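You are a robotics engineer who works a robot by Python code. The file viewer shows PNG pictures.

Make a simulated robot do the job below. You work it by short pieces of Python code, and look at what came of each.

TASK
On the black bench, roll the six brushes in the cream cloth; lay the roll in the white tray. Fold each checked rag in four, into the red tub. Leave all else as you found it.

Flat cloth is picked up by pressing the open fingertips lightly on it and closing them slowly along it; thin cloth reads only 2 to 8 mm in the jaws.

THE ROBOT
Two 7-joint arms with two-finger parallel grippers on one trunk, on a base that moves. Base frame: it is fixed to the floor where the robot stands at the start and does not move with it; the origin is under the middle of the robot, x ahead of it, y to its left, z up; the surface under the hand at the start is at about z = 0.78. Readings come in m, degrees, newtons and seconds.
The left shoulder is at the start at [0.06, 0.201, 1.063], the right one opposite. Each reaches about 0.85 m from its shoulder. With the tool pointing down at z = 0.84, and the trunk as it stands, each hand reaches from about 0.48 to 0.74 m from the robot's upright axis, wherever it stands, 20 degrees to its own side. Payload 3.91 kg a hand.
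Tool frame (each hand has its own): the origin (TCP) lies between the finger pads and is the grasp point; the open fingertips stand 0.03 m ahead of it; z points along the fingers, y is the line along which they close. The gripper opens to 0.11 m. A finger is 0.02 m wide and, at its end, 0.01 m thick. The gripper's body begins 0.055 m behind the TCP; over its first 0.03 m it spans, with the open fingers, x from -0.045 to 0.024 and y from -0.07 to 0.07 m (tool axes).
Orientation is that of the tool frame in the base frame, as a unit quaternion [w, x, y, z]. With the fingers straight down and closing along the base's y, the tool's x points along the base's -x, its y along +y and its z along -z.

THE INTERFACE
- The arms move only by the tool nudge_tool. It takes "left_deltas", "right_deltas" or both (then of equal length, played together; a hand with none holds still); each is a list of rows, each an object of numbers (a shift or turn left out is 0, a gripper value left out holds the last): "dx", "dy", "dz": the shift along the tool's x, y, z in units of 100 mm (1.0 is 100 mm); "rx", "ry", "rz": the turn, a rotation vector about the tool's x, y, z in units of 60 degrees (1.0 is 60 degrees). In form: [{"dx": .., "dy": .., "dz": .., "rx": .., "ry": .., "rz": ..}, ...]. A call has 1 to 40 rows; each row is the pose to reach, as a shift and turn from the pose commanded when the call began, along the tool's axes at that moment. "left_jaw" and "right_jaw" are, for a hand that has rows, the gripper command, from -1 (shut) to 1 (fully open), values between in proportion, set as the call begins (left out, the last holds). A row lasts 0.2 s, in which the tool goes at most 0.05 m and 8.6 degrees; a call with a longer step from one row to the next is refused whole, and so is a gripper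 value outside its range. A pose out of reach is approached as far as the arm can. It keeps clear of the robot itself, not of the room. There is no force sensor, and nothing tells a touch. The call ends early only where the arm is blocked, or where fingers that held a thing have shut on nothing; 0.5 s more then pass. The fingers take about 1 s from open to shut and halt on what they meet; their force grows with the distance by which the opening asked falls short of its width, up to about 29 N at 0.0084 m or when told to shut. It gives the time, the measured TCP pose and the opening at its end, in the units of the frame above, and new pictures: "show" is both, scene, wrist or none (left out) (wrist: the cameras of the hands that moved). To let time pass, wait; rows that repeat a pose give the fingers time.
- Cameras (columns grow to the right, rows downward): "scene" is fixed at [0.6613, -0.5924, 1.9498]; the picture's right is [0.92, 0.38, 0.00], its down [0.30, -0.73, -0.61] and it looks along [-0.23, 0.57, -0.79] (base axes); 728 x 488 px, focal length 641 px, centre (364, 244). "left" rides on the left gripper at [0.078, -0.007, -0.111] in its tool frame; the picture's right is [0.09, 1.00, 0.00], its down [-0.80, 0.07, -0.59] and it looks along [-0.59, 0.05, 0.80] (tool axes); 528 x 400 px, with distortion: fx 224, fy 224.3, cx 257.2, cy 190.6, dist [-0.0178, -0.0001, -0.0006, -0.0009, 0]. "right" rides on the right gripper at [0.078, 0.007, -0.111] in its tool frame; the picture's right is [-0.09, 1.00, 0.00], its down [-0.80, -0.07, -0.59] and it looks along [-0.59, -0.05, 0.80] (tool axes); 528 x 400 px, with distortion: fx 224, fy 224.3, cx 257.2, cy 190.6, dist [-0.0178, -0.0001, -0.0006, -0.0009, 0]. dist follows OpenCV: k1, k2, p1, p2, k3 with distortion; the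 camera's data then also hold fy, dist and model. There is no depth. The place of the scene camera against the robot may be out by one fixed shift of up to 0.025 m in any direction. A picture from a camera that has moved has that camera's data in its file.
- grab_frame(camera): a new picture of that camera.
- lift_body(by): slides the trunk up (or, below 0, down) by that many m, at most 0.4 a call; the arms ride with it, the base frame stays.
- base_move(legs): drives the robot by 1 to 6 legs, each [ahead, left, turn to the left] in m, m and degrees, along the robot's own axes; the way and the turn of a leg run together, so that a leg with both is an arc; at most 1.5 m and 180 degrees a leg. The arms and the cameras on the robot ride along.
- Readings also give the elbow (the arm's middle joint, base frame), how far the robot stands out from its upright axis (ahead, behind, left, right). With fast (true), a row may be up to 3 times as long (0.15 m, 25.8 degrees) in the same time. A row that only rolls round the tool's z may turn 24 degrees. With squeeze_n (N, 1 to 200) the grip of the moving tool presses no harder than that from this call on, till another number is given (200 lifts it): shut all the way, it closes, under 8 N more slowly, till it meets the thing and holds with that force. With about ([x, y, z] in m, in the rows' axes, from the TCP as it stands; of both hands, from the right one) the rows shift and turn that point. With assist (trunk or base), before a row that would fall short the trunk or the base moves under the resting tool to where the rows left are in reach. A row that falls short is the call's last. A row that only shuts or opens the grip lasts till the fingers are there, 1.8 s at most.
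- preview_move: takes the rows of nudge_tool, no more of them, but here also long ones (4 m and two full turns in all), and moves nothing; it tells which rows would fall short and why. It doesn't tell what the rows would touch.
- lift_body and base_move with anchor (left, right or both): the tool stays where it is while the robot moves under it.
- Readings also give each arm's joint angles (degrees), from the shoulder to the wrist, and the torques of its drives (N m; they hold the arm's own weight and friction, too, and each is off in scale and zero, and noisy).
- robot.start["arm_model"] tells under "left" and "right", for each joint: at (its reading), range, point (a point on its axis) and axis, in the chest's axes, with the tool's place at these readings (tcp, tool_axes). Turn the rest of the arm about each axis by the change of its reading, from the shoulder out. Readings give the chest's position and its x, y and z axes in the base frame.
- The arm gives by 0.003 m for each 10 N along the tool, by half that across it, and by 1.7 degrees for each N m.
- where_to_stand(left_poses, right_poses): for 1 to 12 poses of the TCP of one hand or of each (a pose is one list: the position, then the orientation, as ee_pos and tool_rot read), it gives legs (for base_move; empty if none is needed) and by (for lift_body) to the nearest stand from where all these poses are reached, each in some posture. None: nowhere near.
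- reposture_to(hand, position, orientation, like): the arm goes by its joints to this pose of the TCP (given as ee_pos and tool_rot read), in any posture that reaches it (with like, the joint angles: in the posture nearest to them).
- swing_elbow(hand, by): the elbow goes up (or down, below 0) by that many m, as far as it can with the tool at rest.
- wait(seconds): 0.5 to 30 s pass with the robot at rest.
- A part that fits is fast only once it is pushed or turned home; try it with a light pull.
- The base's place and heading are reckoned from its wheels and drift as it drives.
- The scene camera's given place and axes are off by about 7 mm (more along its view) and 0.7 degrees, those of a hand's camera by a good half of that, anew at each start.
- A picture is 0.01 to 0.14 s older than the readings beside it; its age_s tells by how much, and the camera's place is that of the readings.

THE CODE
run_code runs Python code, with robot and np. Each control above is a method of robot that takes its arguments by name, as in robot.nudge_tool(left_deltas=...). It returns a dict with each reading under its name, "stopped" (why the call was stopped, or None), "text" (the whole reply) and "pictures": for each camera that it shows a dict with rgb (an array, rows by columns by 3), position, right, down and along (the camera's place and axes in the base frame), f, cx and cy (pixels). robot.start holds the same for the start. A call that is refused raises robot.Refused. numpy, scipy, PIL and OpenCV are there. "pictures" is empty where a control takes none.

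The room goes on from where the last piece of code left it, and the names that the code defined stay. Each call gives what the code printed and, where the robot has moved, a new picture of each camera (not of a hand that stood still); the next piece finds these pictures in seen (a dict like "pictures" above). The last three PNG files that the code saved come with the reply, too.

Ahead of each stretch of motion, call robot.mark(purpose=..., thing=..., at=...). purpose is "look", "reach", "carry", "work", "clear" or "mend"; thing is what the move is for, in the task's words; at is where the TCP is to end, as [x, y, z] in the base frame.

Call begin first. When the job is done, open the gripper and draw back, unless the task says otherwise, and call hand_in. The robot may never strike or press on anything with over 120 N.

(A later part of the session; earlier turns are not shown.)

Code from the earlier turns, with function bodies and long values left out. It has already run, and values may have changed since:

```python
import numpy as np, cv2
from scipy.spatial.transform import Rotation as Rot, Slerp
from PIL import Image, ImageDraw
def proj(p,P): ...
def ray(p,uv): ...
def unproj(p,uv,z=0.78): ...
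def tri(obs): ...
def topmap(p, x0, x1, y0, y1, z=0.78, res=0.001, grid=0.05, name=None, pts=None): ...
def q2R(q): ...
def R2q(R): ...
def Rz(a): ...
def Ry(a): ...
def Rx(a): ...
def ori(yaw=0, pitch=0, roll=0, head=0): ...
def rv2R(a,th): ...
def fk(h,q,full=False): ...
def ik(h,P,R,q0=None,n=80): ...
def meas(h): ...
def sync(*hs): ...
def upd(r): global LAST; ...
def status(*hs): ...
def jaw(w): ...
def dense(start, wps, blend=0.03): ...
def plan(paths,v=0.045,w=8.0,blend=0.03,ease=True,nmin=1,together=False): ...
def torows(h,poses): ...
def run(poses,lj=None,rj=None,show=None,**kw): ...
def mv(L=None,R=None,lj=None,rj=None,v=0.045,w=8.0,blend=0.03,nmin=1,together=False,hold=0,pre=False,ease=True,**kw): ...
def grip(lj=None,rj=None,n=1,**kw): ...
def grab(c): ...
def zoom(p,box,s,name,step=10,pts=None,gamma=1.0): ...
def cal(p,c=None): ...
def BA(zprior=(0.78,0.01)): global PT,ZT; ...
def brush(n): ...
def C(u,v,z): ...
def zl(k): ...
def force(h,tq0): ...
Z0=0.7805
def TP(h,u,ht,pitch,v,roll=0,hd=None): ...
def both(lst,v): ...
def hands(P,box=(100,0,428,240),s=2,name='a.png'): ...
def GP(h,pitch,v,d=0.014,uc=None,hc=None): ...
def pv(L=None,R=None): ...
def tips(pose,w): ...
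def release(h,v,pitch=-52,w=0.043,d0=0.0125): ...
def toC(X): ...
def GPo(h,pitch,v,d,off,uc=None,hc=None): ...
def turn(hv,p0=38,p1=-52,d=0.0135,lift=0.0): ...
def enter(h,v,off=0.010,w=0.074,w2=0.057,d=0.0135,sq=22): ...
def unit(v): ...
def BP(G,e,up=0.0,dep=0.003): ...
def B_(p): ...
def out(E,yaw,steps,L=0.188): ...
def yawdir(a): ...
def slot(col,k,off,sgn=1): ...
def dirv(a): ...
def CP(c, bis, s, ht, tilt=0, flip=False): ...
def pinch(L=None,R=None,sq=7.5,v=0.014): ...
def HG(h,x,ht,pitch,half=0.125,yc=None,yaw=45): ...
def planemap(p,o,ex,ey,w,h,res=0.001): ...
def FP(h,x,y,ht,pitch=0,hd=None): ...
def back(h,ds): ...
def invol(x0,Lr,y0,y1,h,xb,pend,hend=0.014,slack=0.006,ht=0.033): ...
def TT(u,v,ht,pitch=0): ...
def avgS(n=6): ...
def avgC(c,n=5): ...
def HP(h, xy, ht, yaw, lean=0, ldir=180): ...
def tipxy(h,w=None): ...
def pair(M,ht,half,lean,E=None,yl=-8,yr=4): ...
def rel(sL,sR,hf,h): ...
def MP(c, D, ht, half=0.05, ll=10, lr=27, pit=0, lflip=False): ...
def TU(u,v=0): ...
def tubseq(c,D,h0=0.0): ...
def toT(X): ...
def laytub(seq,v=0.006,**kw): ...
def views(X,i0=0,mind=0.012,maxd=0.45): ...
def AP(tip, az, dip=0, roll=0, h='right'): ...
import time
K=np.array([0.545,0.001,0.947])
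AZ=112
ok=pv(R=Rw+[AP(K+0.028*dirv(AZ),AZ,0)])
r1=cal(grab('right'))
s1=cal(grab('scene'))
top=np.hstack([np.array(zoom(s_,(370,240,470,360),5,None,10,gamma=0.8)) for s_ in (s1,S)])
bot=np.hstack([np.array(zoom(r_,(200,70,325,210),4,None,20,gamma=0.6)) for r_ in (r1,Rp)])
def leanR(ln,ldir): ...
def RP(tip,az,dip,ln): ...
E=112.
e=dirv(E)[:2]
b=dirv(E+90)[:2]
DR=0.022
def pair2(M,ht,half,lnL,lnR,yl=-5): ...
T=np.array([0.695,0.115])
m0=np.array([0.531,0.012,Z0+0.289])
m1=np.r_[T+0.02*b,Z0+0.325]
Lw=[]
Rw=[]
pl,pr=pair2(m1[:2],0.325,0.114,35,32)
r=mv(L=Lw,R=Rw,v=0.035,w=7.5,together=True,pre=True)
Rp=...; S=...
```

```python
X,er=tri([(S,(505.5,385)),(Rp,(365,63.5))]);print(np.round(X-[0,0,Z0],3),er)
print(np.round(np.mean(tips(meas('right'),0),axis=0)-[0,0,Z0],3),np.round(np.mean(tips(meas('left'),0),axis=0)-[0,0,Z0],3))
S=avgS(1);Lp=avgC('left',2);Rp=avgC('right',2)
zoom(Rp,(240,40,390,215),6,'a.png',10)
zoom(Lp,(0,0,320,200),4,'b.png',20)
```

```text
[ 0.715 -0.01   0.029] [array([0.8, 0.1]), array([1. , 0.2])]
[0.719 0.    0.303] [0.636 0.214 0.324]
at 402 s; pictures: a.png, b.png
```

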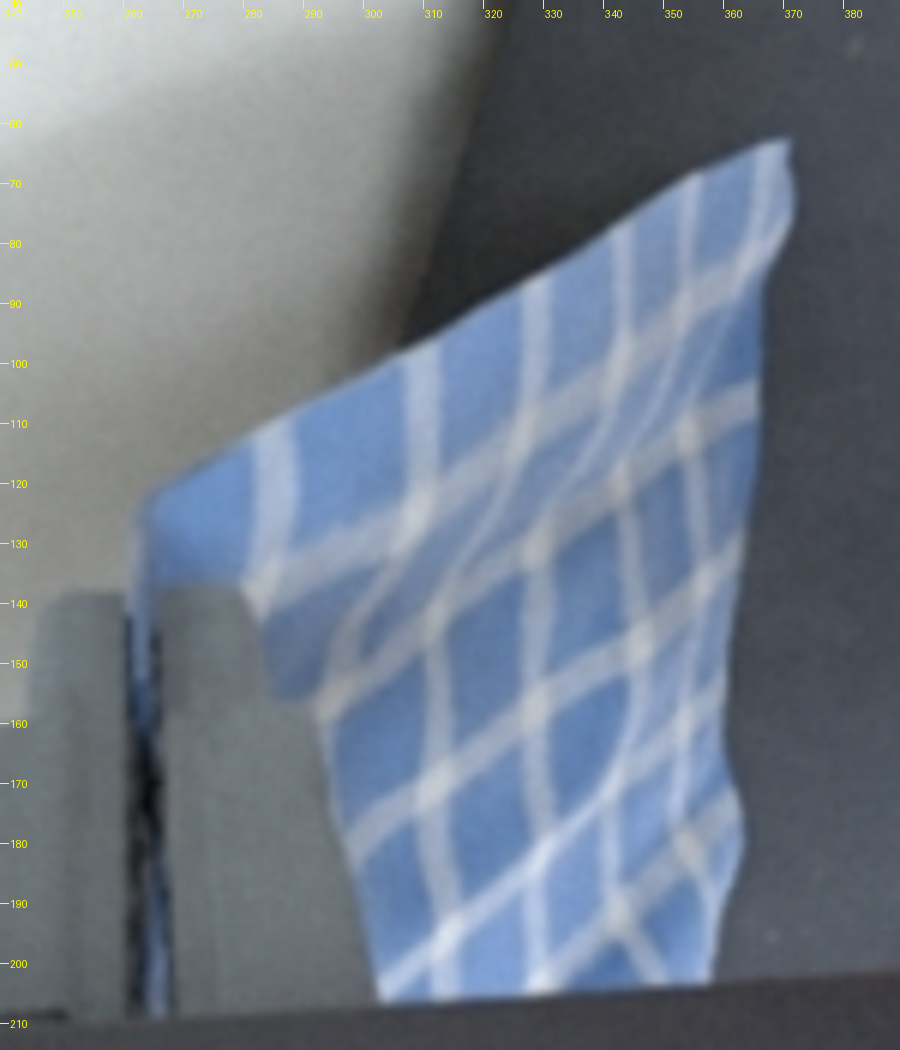

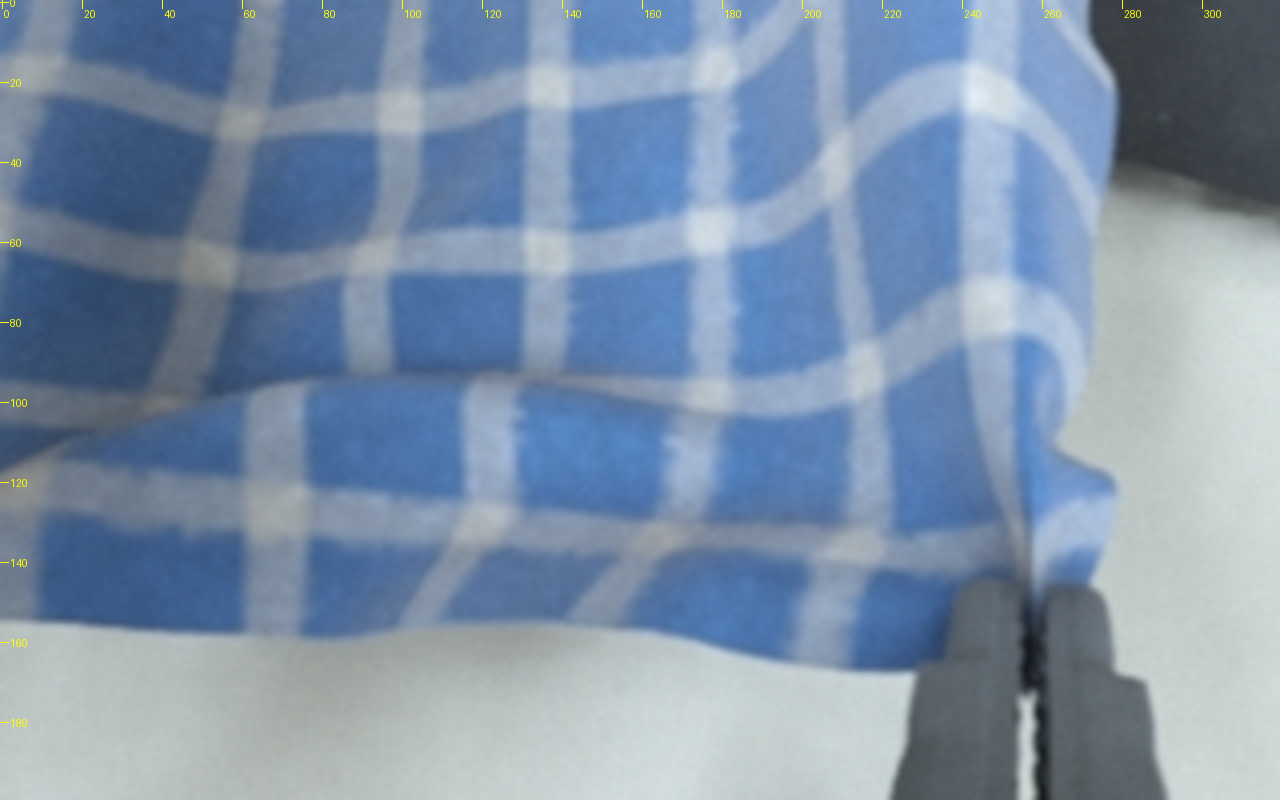

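```python
seq=[(0.008,0.305,0.115,38,34),(0.025,0.278,0.115,40,35),(0.075,0.232,0.115,40,35),(0.14,0.183,0.115,40,35),(0.195,0.15,0.115,40,35),(0.245,0.133,0.115,40,35)]
PP=[pair2(T+s*b,h,hf,l1,l2) for s,h,hf,l1,l2 in seq]
Lw=[p[0] for p in PP];Rw=[p[1] for p in PP]
r=mv(L=Lw,R=Rw,v=0.026,together=True,pre=True,blend=0.015)
if 'every row' in r['text']:
    robot.mark(purpose='work',thing='blue checked rag',at=list(np.round(Rw[-1][0],3)))
    mv(L=Lw,R=Rw,v=0.026,together=True,blend=0.015)
    status()
    S=avgS(3);Lp=avgC('left',2);Rp=avgC('right',2)
    topmap(S,0.42,0.76,-0.14,0.32,z=0.781,res=0.0005,name='a.png',grid=0.02)
```

```text
14 rows: every row is in reach
left pos [0.4087 0.1237 0.9365] err mm [ 0.3 -0.7  0.3] rot err 0.3 w 0.0027 q [-24.9, 23.6, -1.0, 145.5, -107.4, 46.2, 137.3] tq [-1.66, -5.53, 1.24, -3.54, -0.42, 0.42, 0.03]
right pos [ 0.4952 -0.0919  0.9156] err mm [ 0.2 -2.  -0.5] rot err 0.3 w 0.002 q [-54.6, 43.4, -37.6, 124.4, -30.1, -9.4, -56.1] tq [-2.84, -9.99, -1.05, -3.81, -0.03, -0.47, -0.03]
t 405.3 stopped None chest [0.0479, -0.0517, 1.0635]
at 406 s; pictures: scene, right, left, a.png
```

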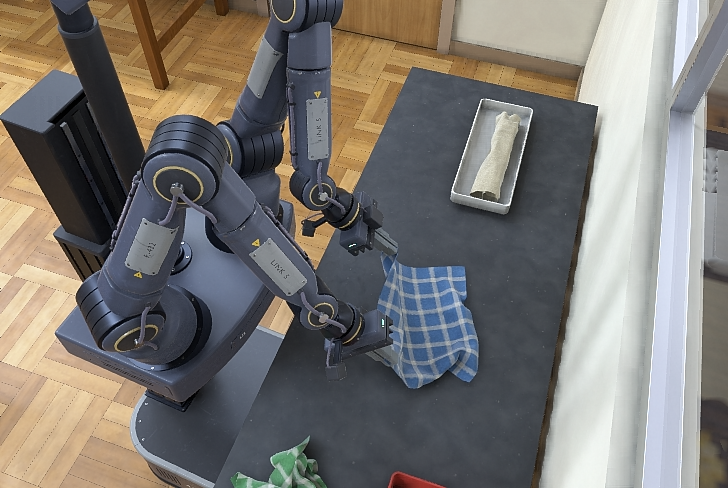

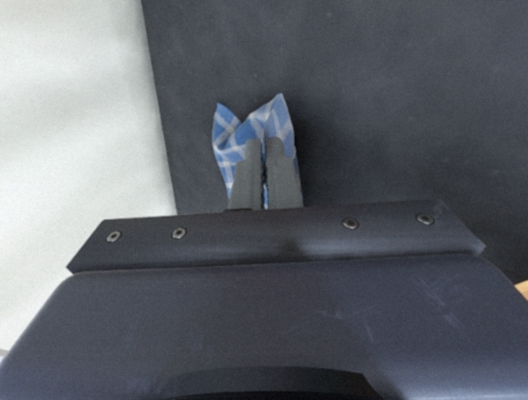

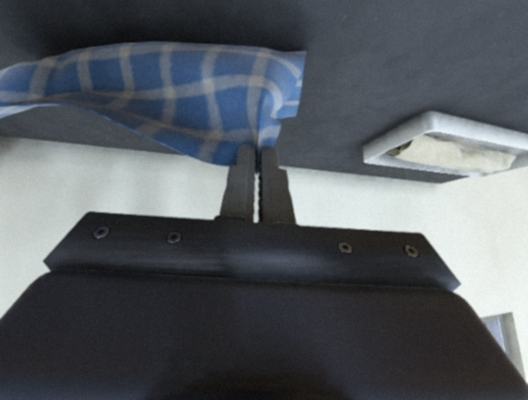

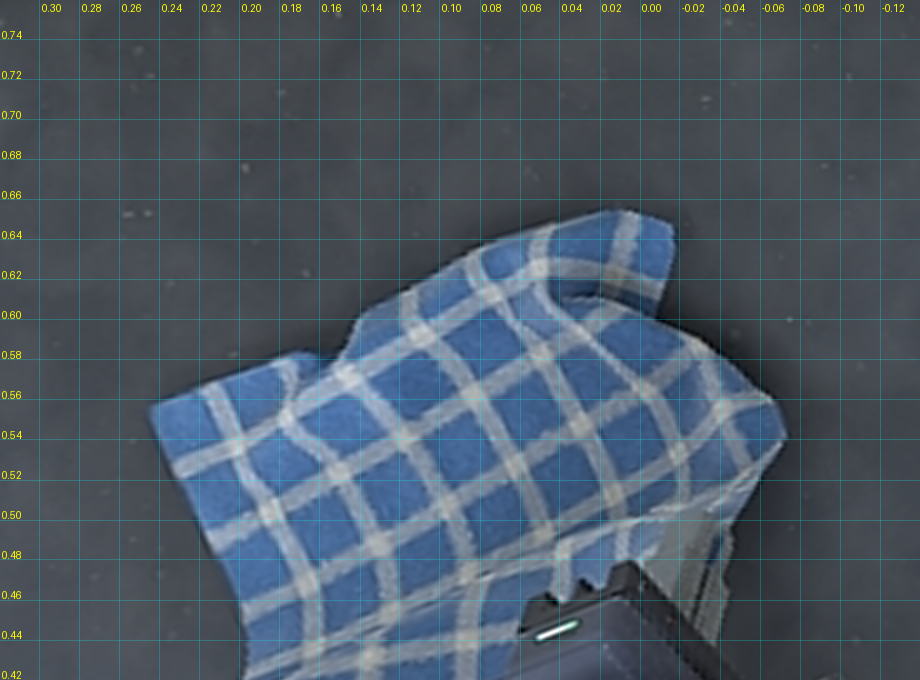

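```python
seq=[(0.19,0.23,0.116,40,35),(0.09,0.335,0.117,40,36),(-0.02,0.352,0.118,42,40)]
PP=[pair2(T+s*b,h,hf,l1,l2) for s,h,hf,l1,l2 in seq]
Lw=[p[0] for p in PP];Rw=[p[1] for p in PP]
r=mv(L=Lw,R=Rw,v=0.03,together=True,pre=True,blend=0.03)
if 'every row' in r['text']:
    robot.mark(purpose='mend',thing='blue checked rag',at=list(np.round(Rw[-1][0],3)))
    mv(L=Lw,R=Rw,v=0.03,together=True,blend=0.03)
    status()
    fr=[]
    for k in range(4):
        s_=cal(grab('scene'));r_=cal(grab('right'));fr.append((s_,r_));time.sleep(0.3)
    top=np.hstack([np.array(zoom(s_,(470,250,570,370),3,None,10,gamma=0.8)) for s_,r_ in fr])
    bot=np.hstack([np.array(zoom(r_,(250,55,400,215),2,None,20,gamma=0.8)) for s_,r_ in fr])
    Image.fromarray(np.vstack([top,bot])).save('a.png')
```

```text
14 rows: every row is in reach
left pos [0.6524 0.2256 1.155 ] err mm [ 0.2 -0.6  0.5] rot err 0.2 w 0.0027 q [-11.0, 20.1, -4.2, 84.3, -49.9, 46.5, 43.9] tq [-3.45, -9.87, 2.58, -9.2, -0.58, -0.51, 0.1]
right pos [0.74   0.0039 1.1334] err mm [ 0.1 -2.  -0.1] rot err 0.1 w 0.002 q [-30.6, 53.9, -5.0, 46.9, -18.9, 48.9, -81.8] tq [-6.32, -18.38, 0.42, -6.84, -0.23, -0.82, -0.01]
t 408.9 stopped None chest [0.0489, -0.0515, 1.0635]
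at 410 s; pictures: scene, right, left, a.png
```

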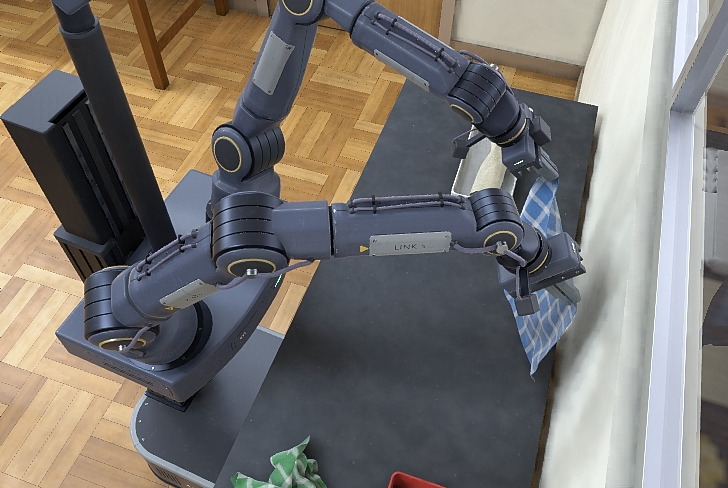

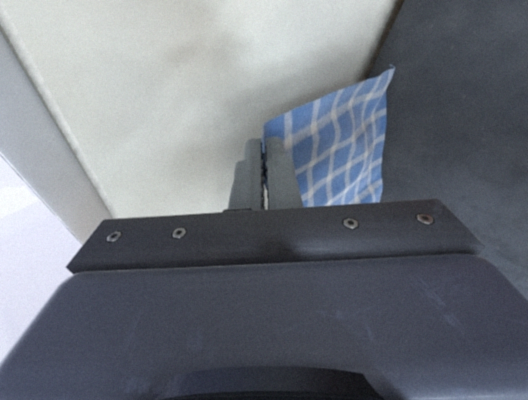

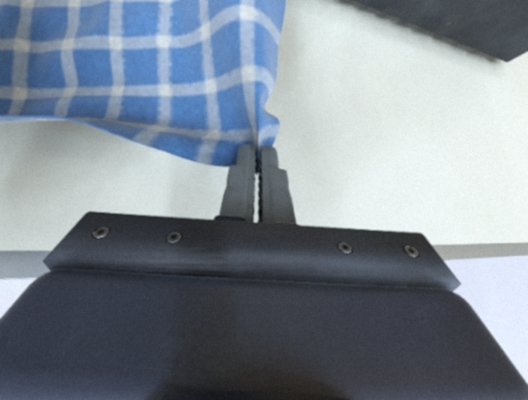

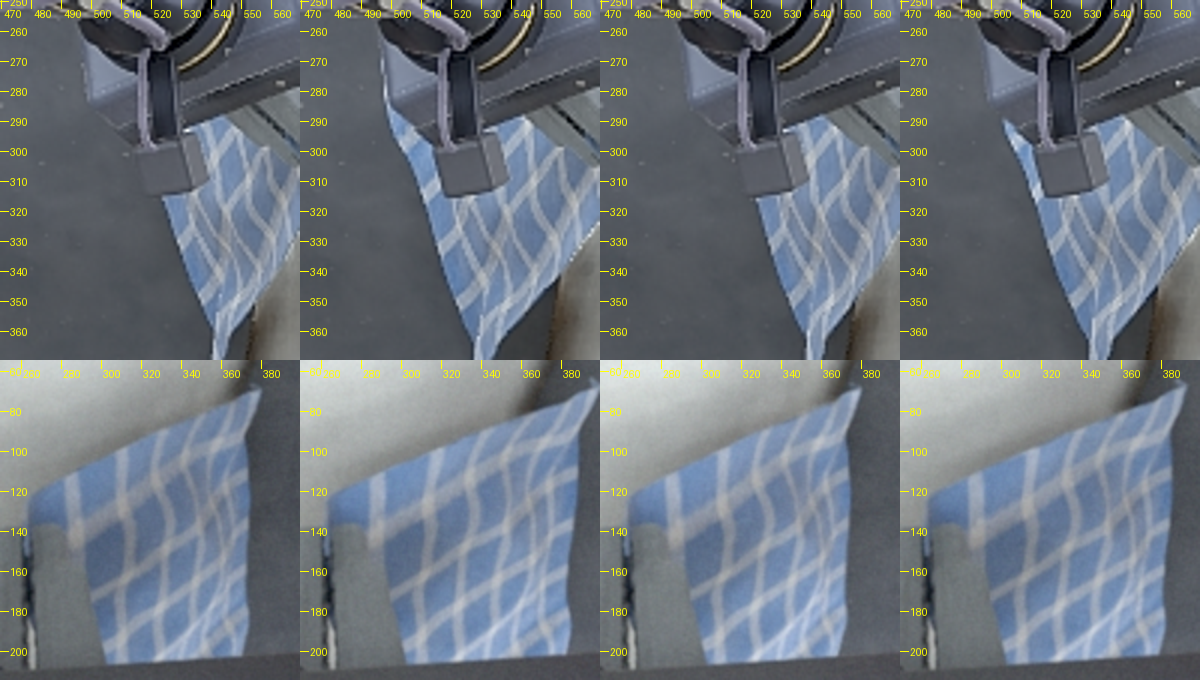

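```python
s_,r_=fr[1]
Image.fromarray(np.hstack([np.array(zoom(s_,(505,340,555,390),8,None,10)),np.array(zoom(r_,(360,50,410,100),8,None,10))])).save('a.png')
for su,ru in(((531,371),(396,66)),((532,376),(396,66))):
    X,er=tri([(s_,su),(r_,ru)]);print(np.round(X-[0,0,Z0],3),er)
```

```text
[ 0.744 -0.011  0.113] [array([-0.6, -0.1]), array([-1. , -0.2])]
[ 0.749 -0.003  0.083] [array([-1.3, -0.1]), array([-1.8, -0.4])]
at 410 s; pictures: a.png
```

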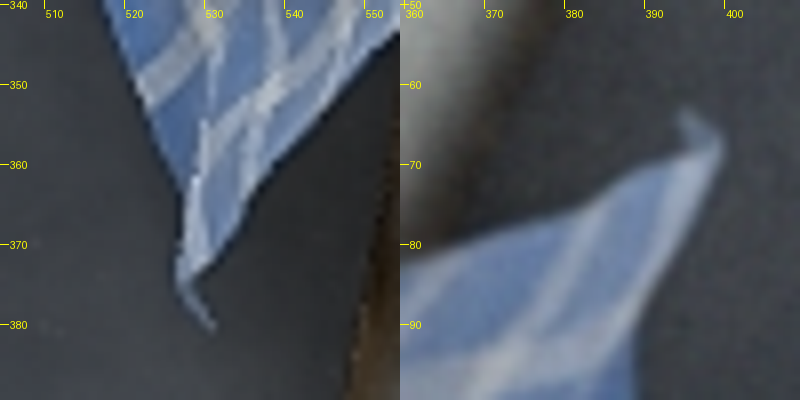

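```python
X,er=tri([(s_,(531,381)),(r_,(394,63))]);print(np.round(X-[0,0,Z0],3),er)
seq=[(0.02,0.328,0.118,42,40),(0.085,0.285,0.118,41,38),(0.15,0.232,0.118,40,36),(0.205,0.18,0.118,40,35),(0.25,0.145,0.118,38,35)]
PP=[pair2(T+s*b,h,hf,l1,l2) for s,h,hf,l1,l2 in seq]
Lw=[p[0] for p in PP];Rw=[p[1] for p in PP]
r=mv(L=Lw,R=Rw,v=0.036,together=True,pre=True,blend=0.015)
if 'every row' in r['text']:
    robot.mark(purpose='work',thing='blue checked rag',at=list(np.round(Rw[-1][0],3)))
    mv(L=Lw,R=Rw,v=0.036,together=True,blend=0.015)
    status()
    S=avgS(3);Lp=avgC('left',2);Rp=avgC('right',2)
    topmap(S,0.42,0.76,-0.14,0.32,z=0.781,res=0.0005,name='a.png',grid=0.02)
```

```text
[0.754 0.    0.059] [array([0.2, 0. ]), array([0.3, 0. ])]
11 rows: every row is in reach
left pos [0.4038 0.1246 0.9492] err mm [ 0.4 -1.   0.4] rot err 0.3 w 0.0027 q [-28.2, 18.5, -3.9, 144.9, -99.0, 42.4, 128.1] tq [-1.51, -5.24, 0.92, -3.98, -0.3, 0.32, -0.01]
right pos [ 0.4916 -0.0964  0.9277] err mm [ 0.1 -1.9 -0.4] rot err 0.2 w 0.002 q [-53.9, 39.7, -36.5, 124.9, -30.8, -6.4, -57.2] tq [-3.73, -9.75, -1.33, -3.61, 0.06, -0.51, -0.07]
t 415.4 stopped None chest [0.0479, -0.0518, 1.0636]
at 416 s; pictures: scene, right, left, a.png
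```

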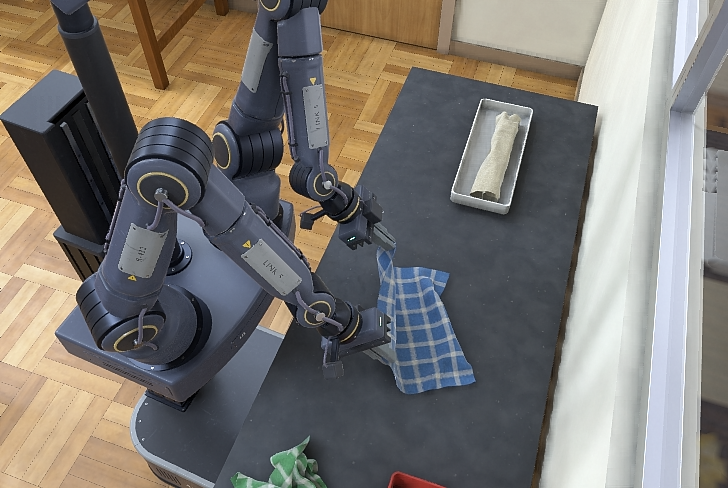

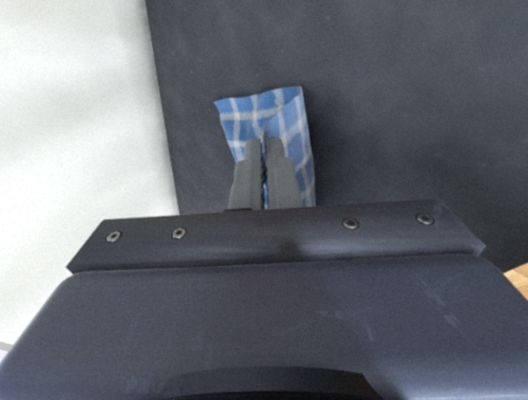

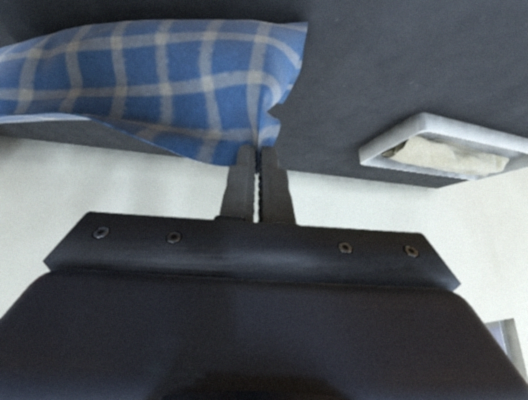

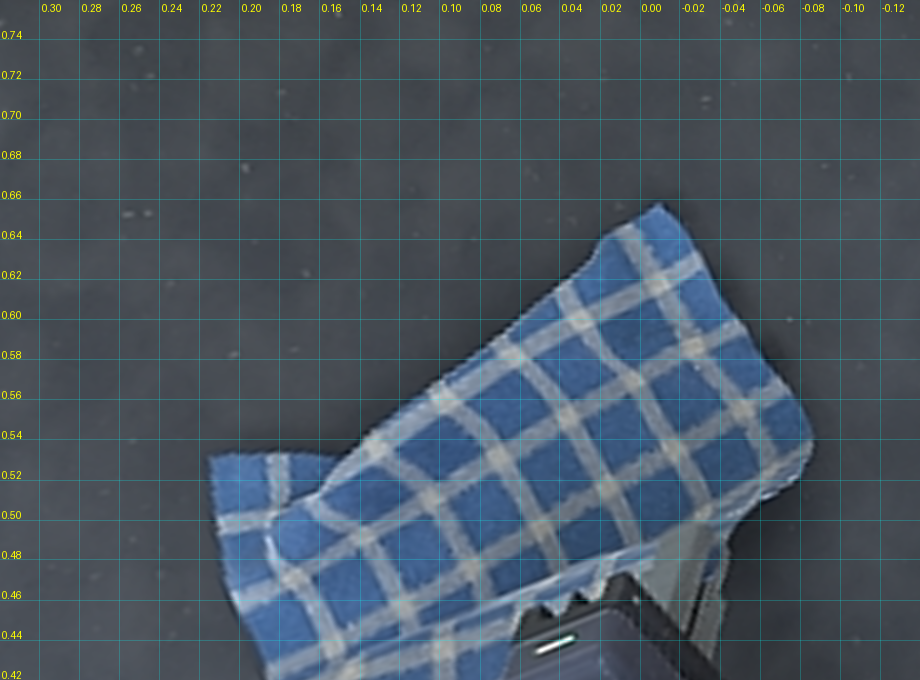

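```python
Image.fromarray(np.hstack([np.array(zoom(fr[k][0],(485,255,575,385),7,None,10,gamma=0.8)) for k in (1,3)])).save('a.png')
Image.fromarray(np.hstack([np.array(zoom(fr[k][1],(320,55,410,210),6,None,10,gamma=0.9)) for k in (0,1)])).save('b.png')
S=avgS(6)
zoom(S,(385,255,485,400),7,'c.png',10,gamma=0.85)
```

```text
at 416 s; pictures: a.png, b.png, c.png
```

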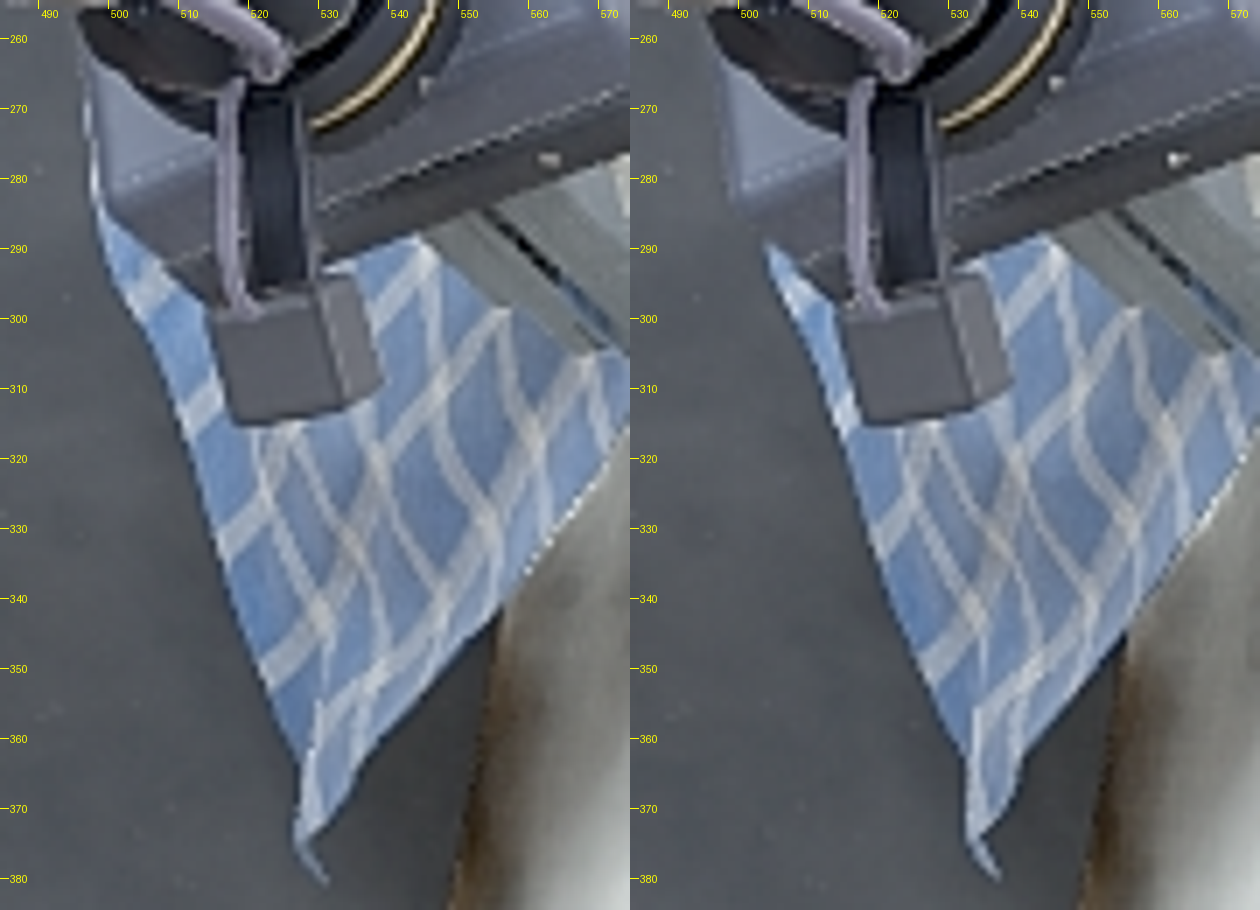

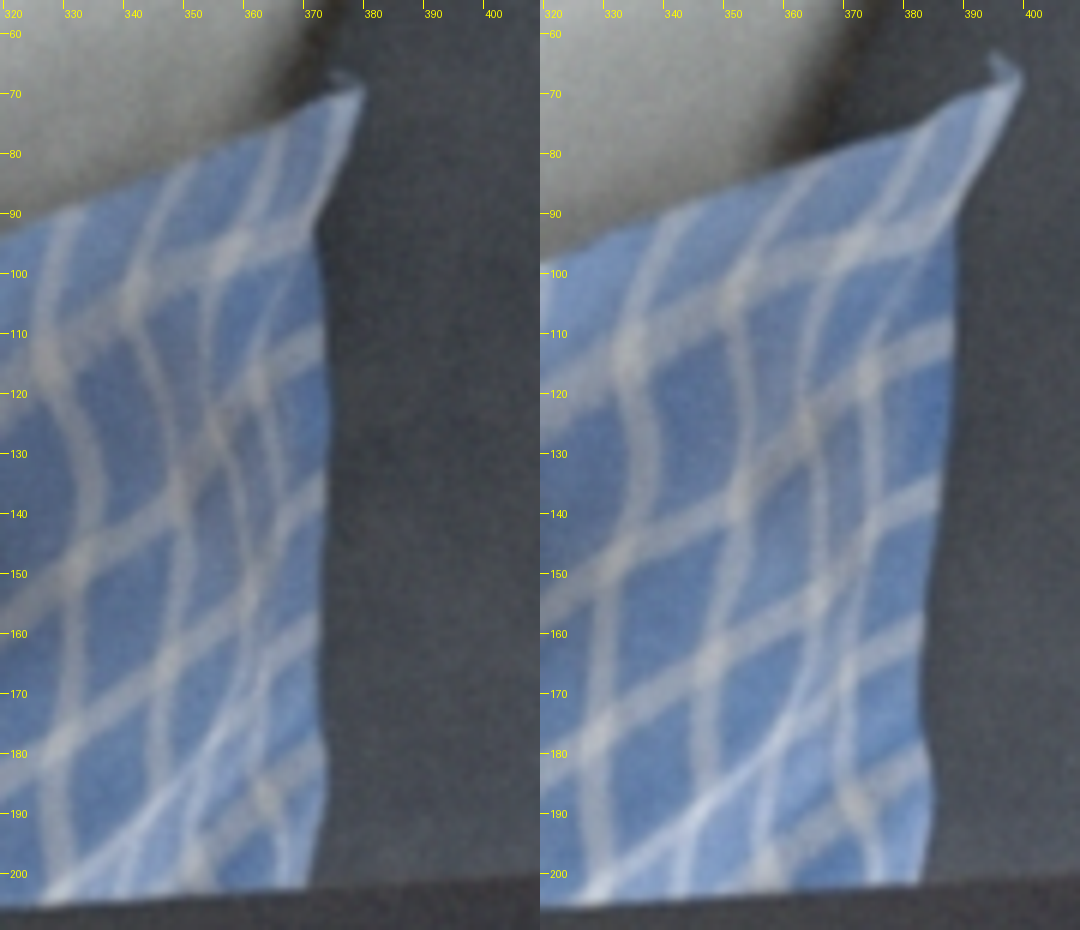

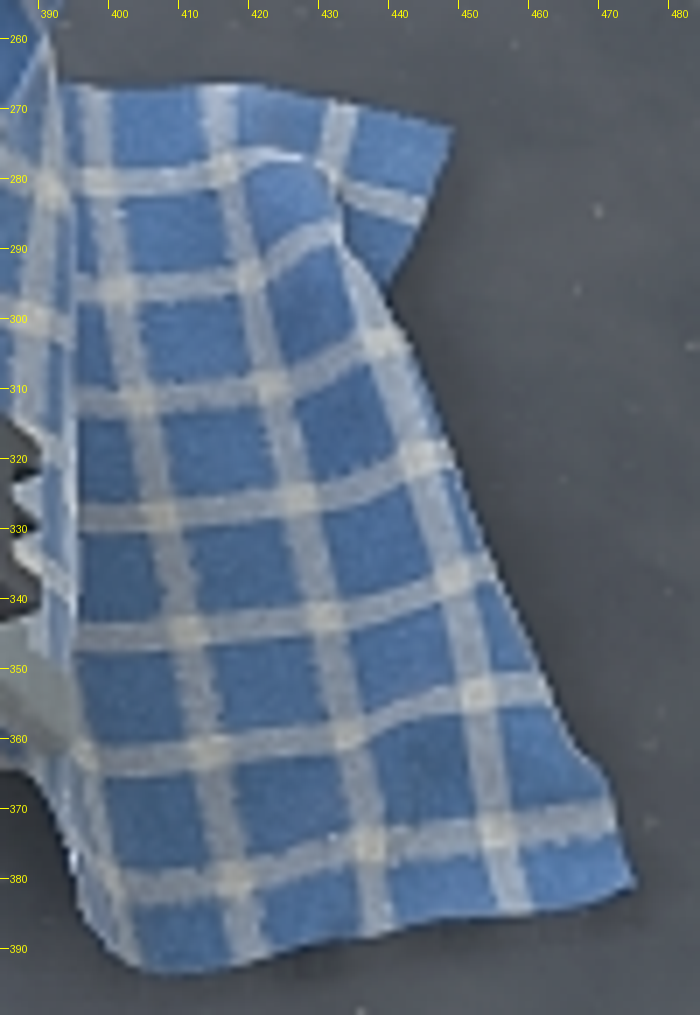

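```python
E=118.;e=dirv(E)[:2];b=dirv(E+90)[:2]
CR=np.array([0.656,-0.010])
def foldp(sL,hL,lnL,sR,hR,lnR,eR=0.012,sp=0.238,yl=-5):
    return HP('left',CR+(eR+sp)*e+sL*b,hL,E-90+yl,lnL,E+90),RP(np.r_[CR+eR*e+sR*b,Z0+hR],E,90,lnR)
seq=[(0.112,0.122,30,0.13,0.112,24),(0.062,0.08,19,0.078,0.075,10),(0.027,0.037,9,0.04,0.034,-3),(0.011,0.009,4,0.023,0.008,-9)]
PP=[foldp(*s) for s in seq]
Lw=[p[0] for p in PP];Rw=[p[1] for p in PP]
r=mv(L=Lw,R=Rw,v=0.018,together=True,pre=True,blend=0.015)
if 'every row' in r['text']:
    robot.mark(purpose='work',thing='blue checked rag',at=list(np.round(Rw[-1][0],3)))
    mv(L=Lw,R=Rw,v=0.018,together=True,blend=0.015)
    status()
    S=avgS(3);Lp=avgC('left',2);Rp=avgC('right',2)
    topmap(S,0.36,0.72,-0.14,0.30,z=0.784,res=0.0005,name='a.png',grid=0.02)
    hands({'left':Lp,'right':Rp},(100,0,428,240),2,'c.png')
```

```text
13 rows: every row is in reach
left pos [0.5286 0.2059 0.819 ] err mm [ 0.  -0.5 -0.1] rot err 0.2 w 0.0027 q [13.1, 44.4, 5.6, 102.0, -46.6, 35.2, 52.4] tq [-4.02, -12.49, 3.05, -4.69, -0.06, 0.02, 0.09]
right pos [ 0.6351 -0.0092  0.8181] err mm [ 0.9 -1.2 -0. ] rot err 0.2 w 0.002 q [-22.4, 83.9, 1.5, 38.0, -21.0, 76.5, -86.0] tq [-6.46, -20.9, 0.71, -5.01, -0.11, 0.02, -0.02]
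t 419.1 stopped None chest [0.0492, -0.0512, 1.063]
at 419 s; pictures: scene, right, left, a.png, c.png
```

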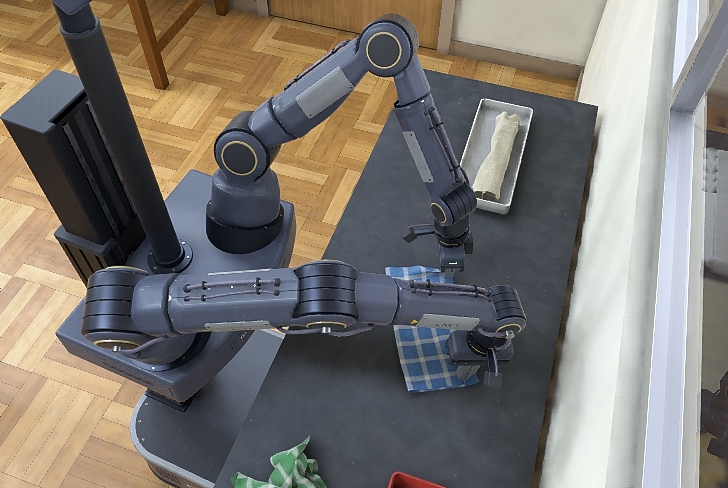

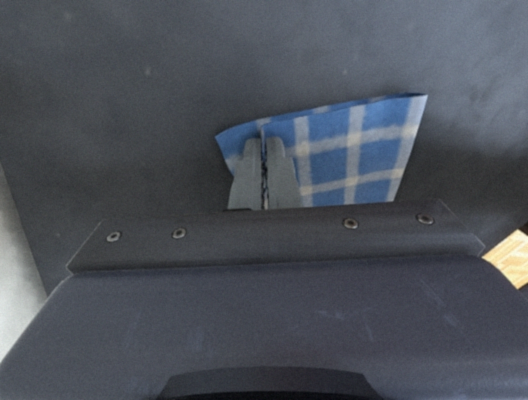

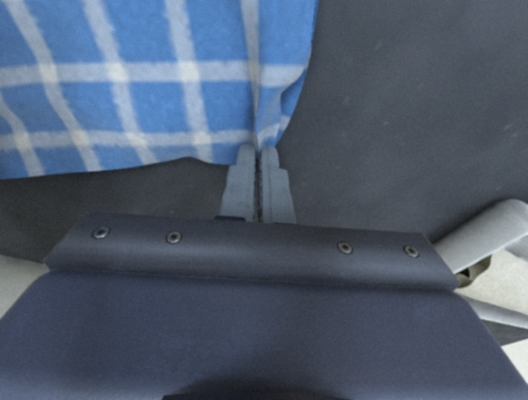

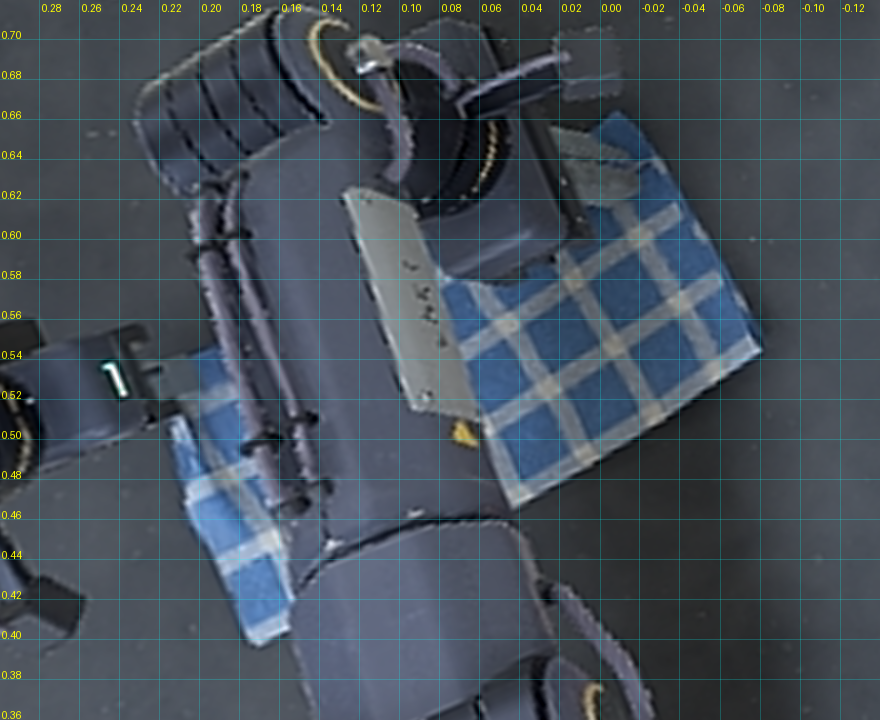

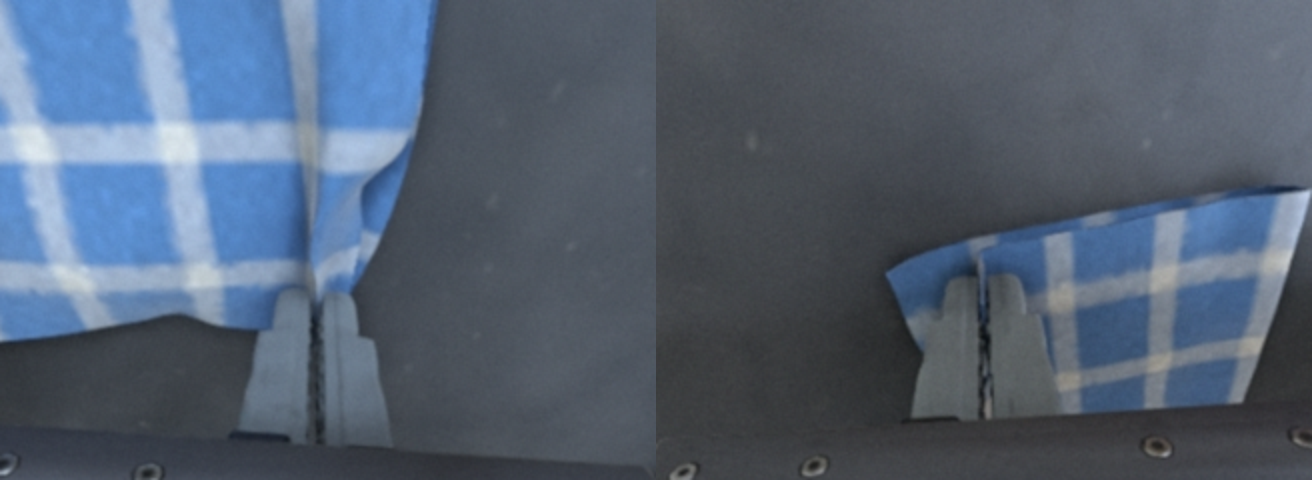

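```python
robot.mark(purpose='clear',thing='blue checked rag',at=[0.63,-0.02,0.88])
rows=[foldp(0.011,0.007,4,0.021,0.007,-9),foldp(0.011,0.007,4,0.019,0.007,-9,sp=0.240),foldp(0.011,0.007,4,0.012,0.008,-9,sp=0.246),foldp(0.011,0.008,4,0.002,0.012,-6,sp=0.252),foldp(0.011,0.012,4,-0.008,0.02,-2,sp=0.256),foldp(0.012,0.028,4,-0.008,0.038,2,sp=0.256),foldp(0.02,0.05,4,0.01,0.058,6,sp=0.25),foldp(0.035,0.07,4,0.035,0.072,10,sp=0.24)]
run({'left':[r_[0] for r_ in rows],'right':[r_[1] for r_ in rows]},lj=0.042,rj=0.042,squeeze_n=200)
status()
S=avgS(3);Lp=avgC('left',2);Rp=avgC('right',2)
topmap(S,0.36,0.72,-0.14,0.30,z=0.784,res=0.0005,name='a.png',grid=0.02)
topmap(Lp,0.36,0.72,-0.14,0.30,z=0.784,res=0.0005,name='b.png',grid=0.02)
topmap(Rp,0.36,0.72,-0.14,0.30,z=0.784,res=0.0005,name='c.png',grid=0.02)
```

```text
left pos [0.5067 0.1968 0.8799] err mm [ 0.3 -0.1 -0.2] rot err 0.3 w 0.0417 q [11.6, 34.3, 8.4, 107.3, -42.2, 40.8, 50.8] tq [-3.44, -11.34, 3.3, -5.35, -0.04, -0.05, 0.02]
right pos [ 0.6165 -0.02    0.8824] err mm [ 1.6 -1.7  0.4] rot err 0.3 w 0.0421 q [-24.2, 61.5, 0.2, 72.3, -24.4, 46.8, -78.8] tq [-5.61, -17.33, 1.71, -5.41, -0.02, -0.12, -0.08]
t 422.0 stopped None chest [0.0489, -0.0514, 1.063]
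at 422 s; pictures: scene, right, left, a.png, b.png, c.png
```

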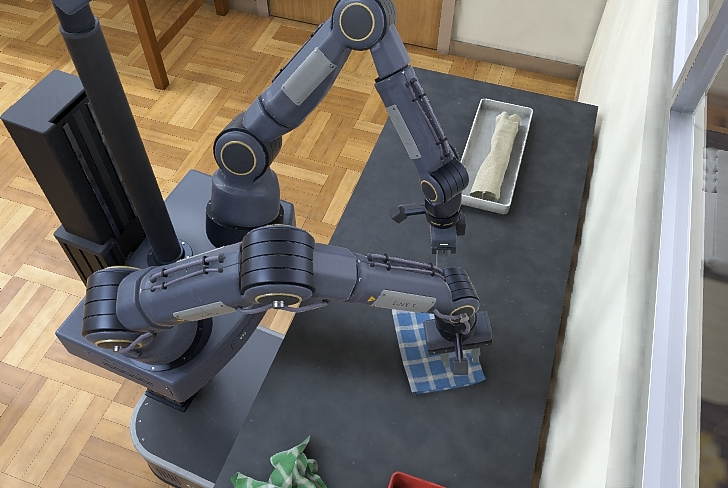

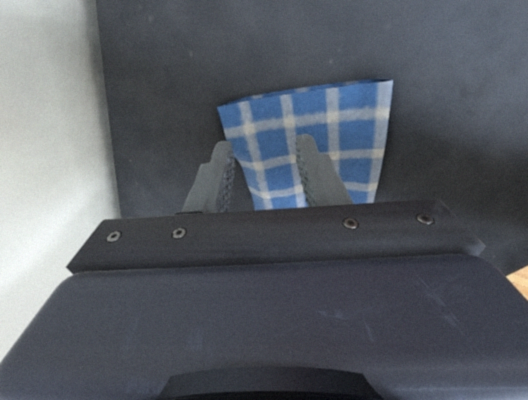

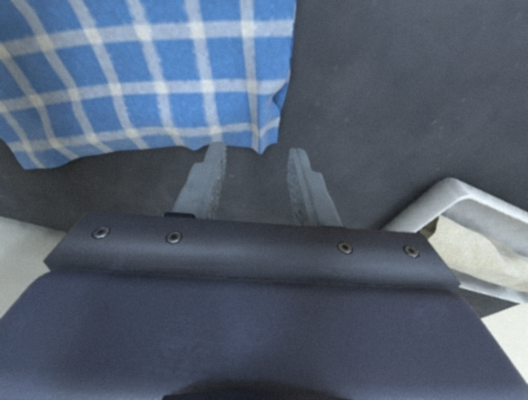

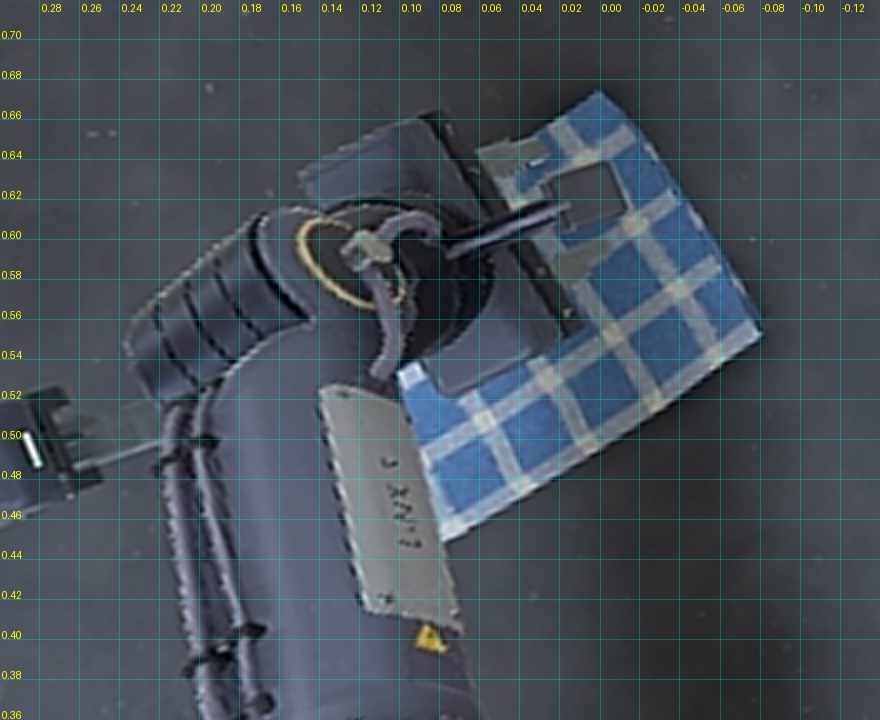

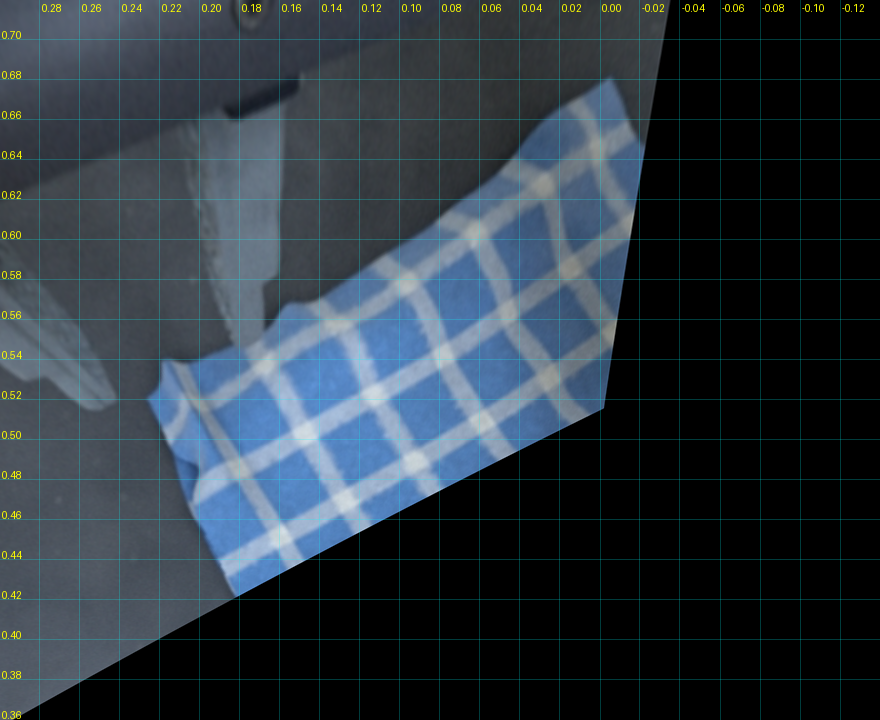

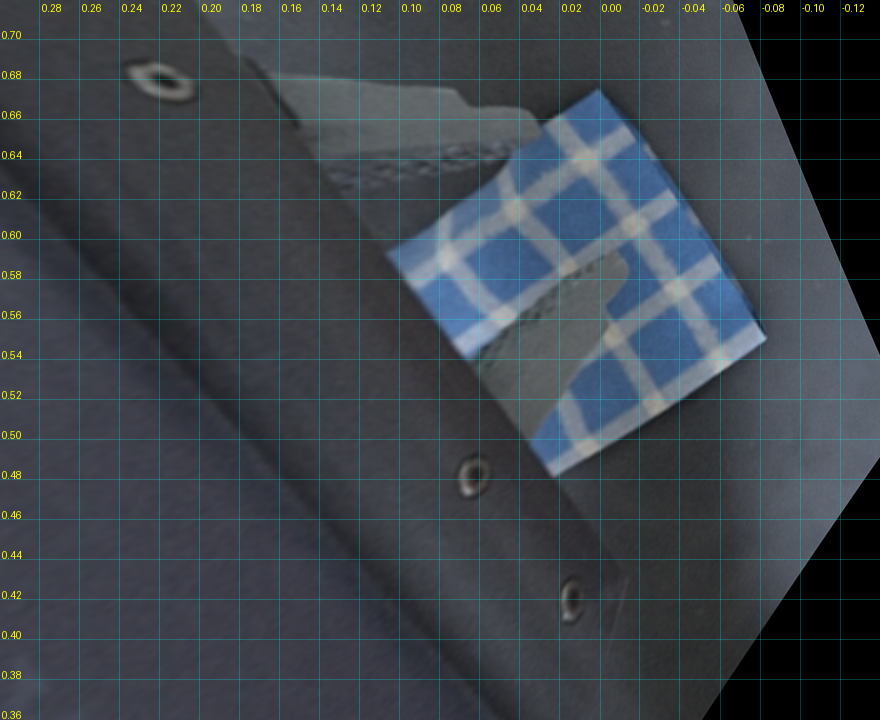

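```python
cB=np.array([0.5215,0.0735]);DB=30.;HF=0.045
a=MP(cB,DB,0.04,HF+0.003,12,27);a2=MP(cB,DB,0.022,HF,12,27);c_=MP(cB,DB,0.0,HF,12,27)
Lw=[HP('left',(0.555,0.17),0.07,27,7,30),a[0],a2[0]];Rw=[HP('right',(0.535,-0.015),0.07,62,20,210),a[1],a2[1]]
ok=pv(L=Lw+[c_[0]],R=Rw+[c_[1]])
if ok:
    robot.mark(purpose='reach',thing='blue checked rag',at=list(np.round(c_[1][0],3)))
    mv(L=Lw,R=Rw,together=True,lj=0.044,rj=0.044,v=0.03,w=8.3,blend=0.015)
    status()
    S=avgS(3);Lp=avgC('left',2);Rp=avgC('right',2)
    pts=tipxy('left')+tipxy('right')
    topmap(S,0.36,0.72,-0.14,0.30,z=0.784,res=0.0005,name='a.png',grid=0.02,pts=pts)
    topmap(Lp,0.42,0.66,-0.02,0.20,z=0.784,res=0.0004,name='b.png',grid=0.02,pts=pts)
```

```text
every row is in reach
left pos [0.566  0.1003 0.8334] err mm [ 0.1 -0.6 -0. ] rot err 0.1 w 0.0449 q [7.0, 56.3, 13.4, 81.1, -29.2, 58.3, 52.7] tq [-4.87, -14.43, 4.42, -5.13, 0.15, 0.06, 0.08]
right pos [0.4717 0.0438 0.8334] err mm [ 1.  -1.1  0.1] rot err 0.2 w 0.0449 q [-57.1, 62.6, -23.2, 108.0, 10.3, -0.6, 3.2] tq [-3.7, -14.94, -1.56, -3.62, -0.07, -0.41, -0.06]
t 425.2 stopped None chest [0.0487, -0.0512, 1.064]
at 425 s; pictures: scene, right, left, a.png, b.png
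```

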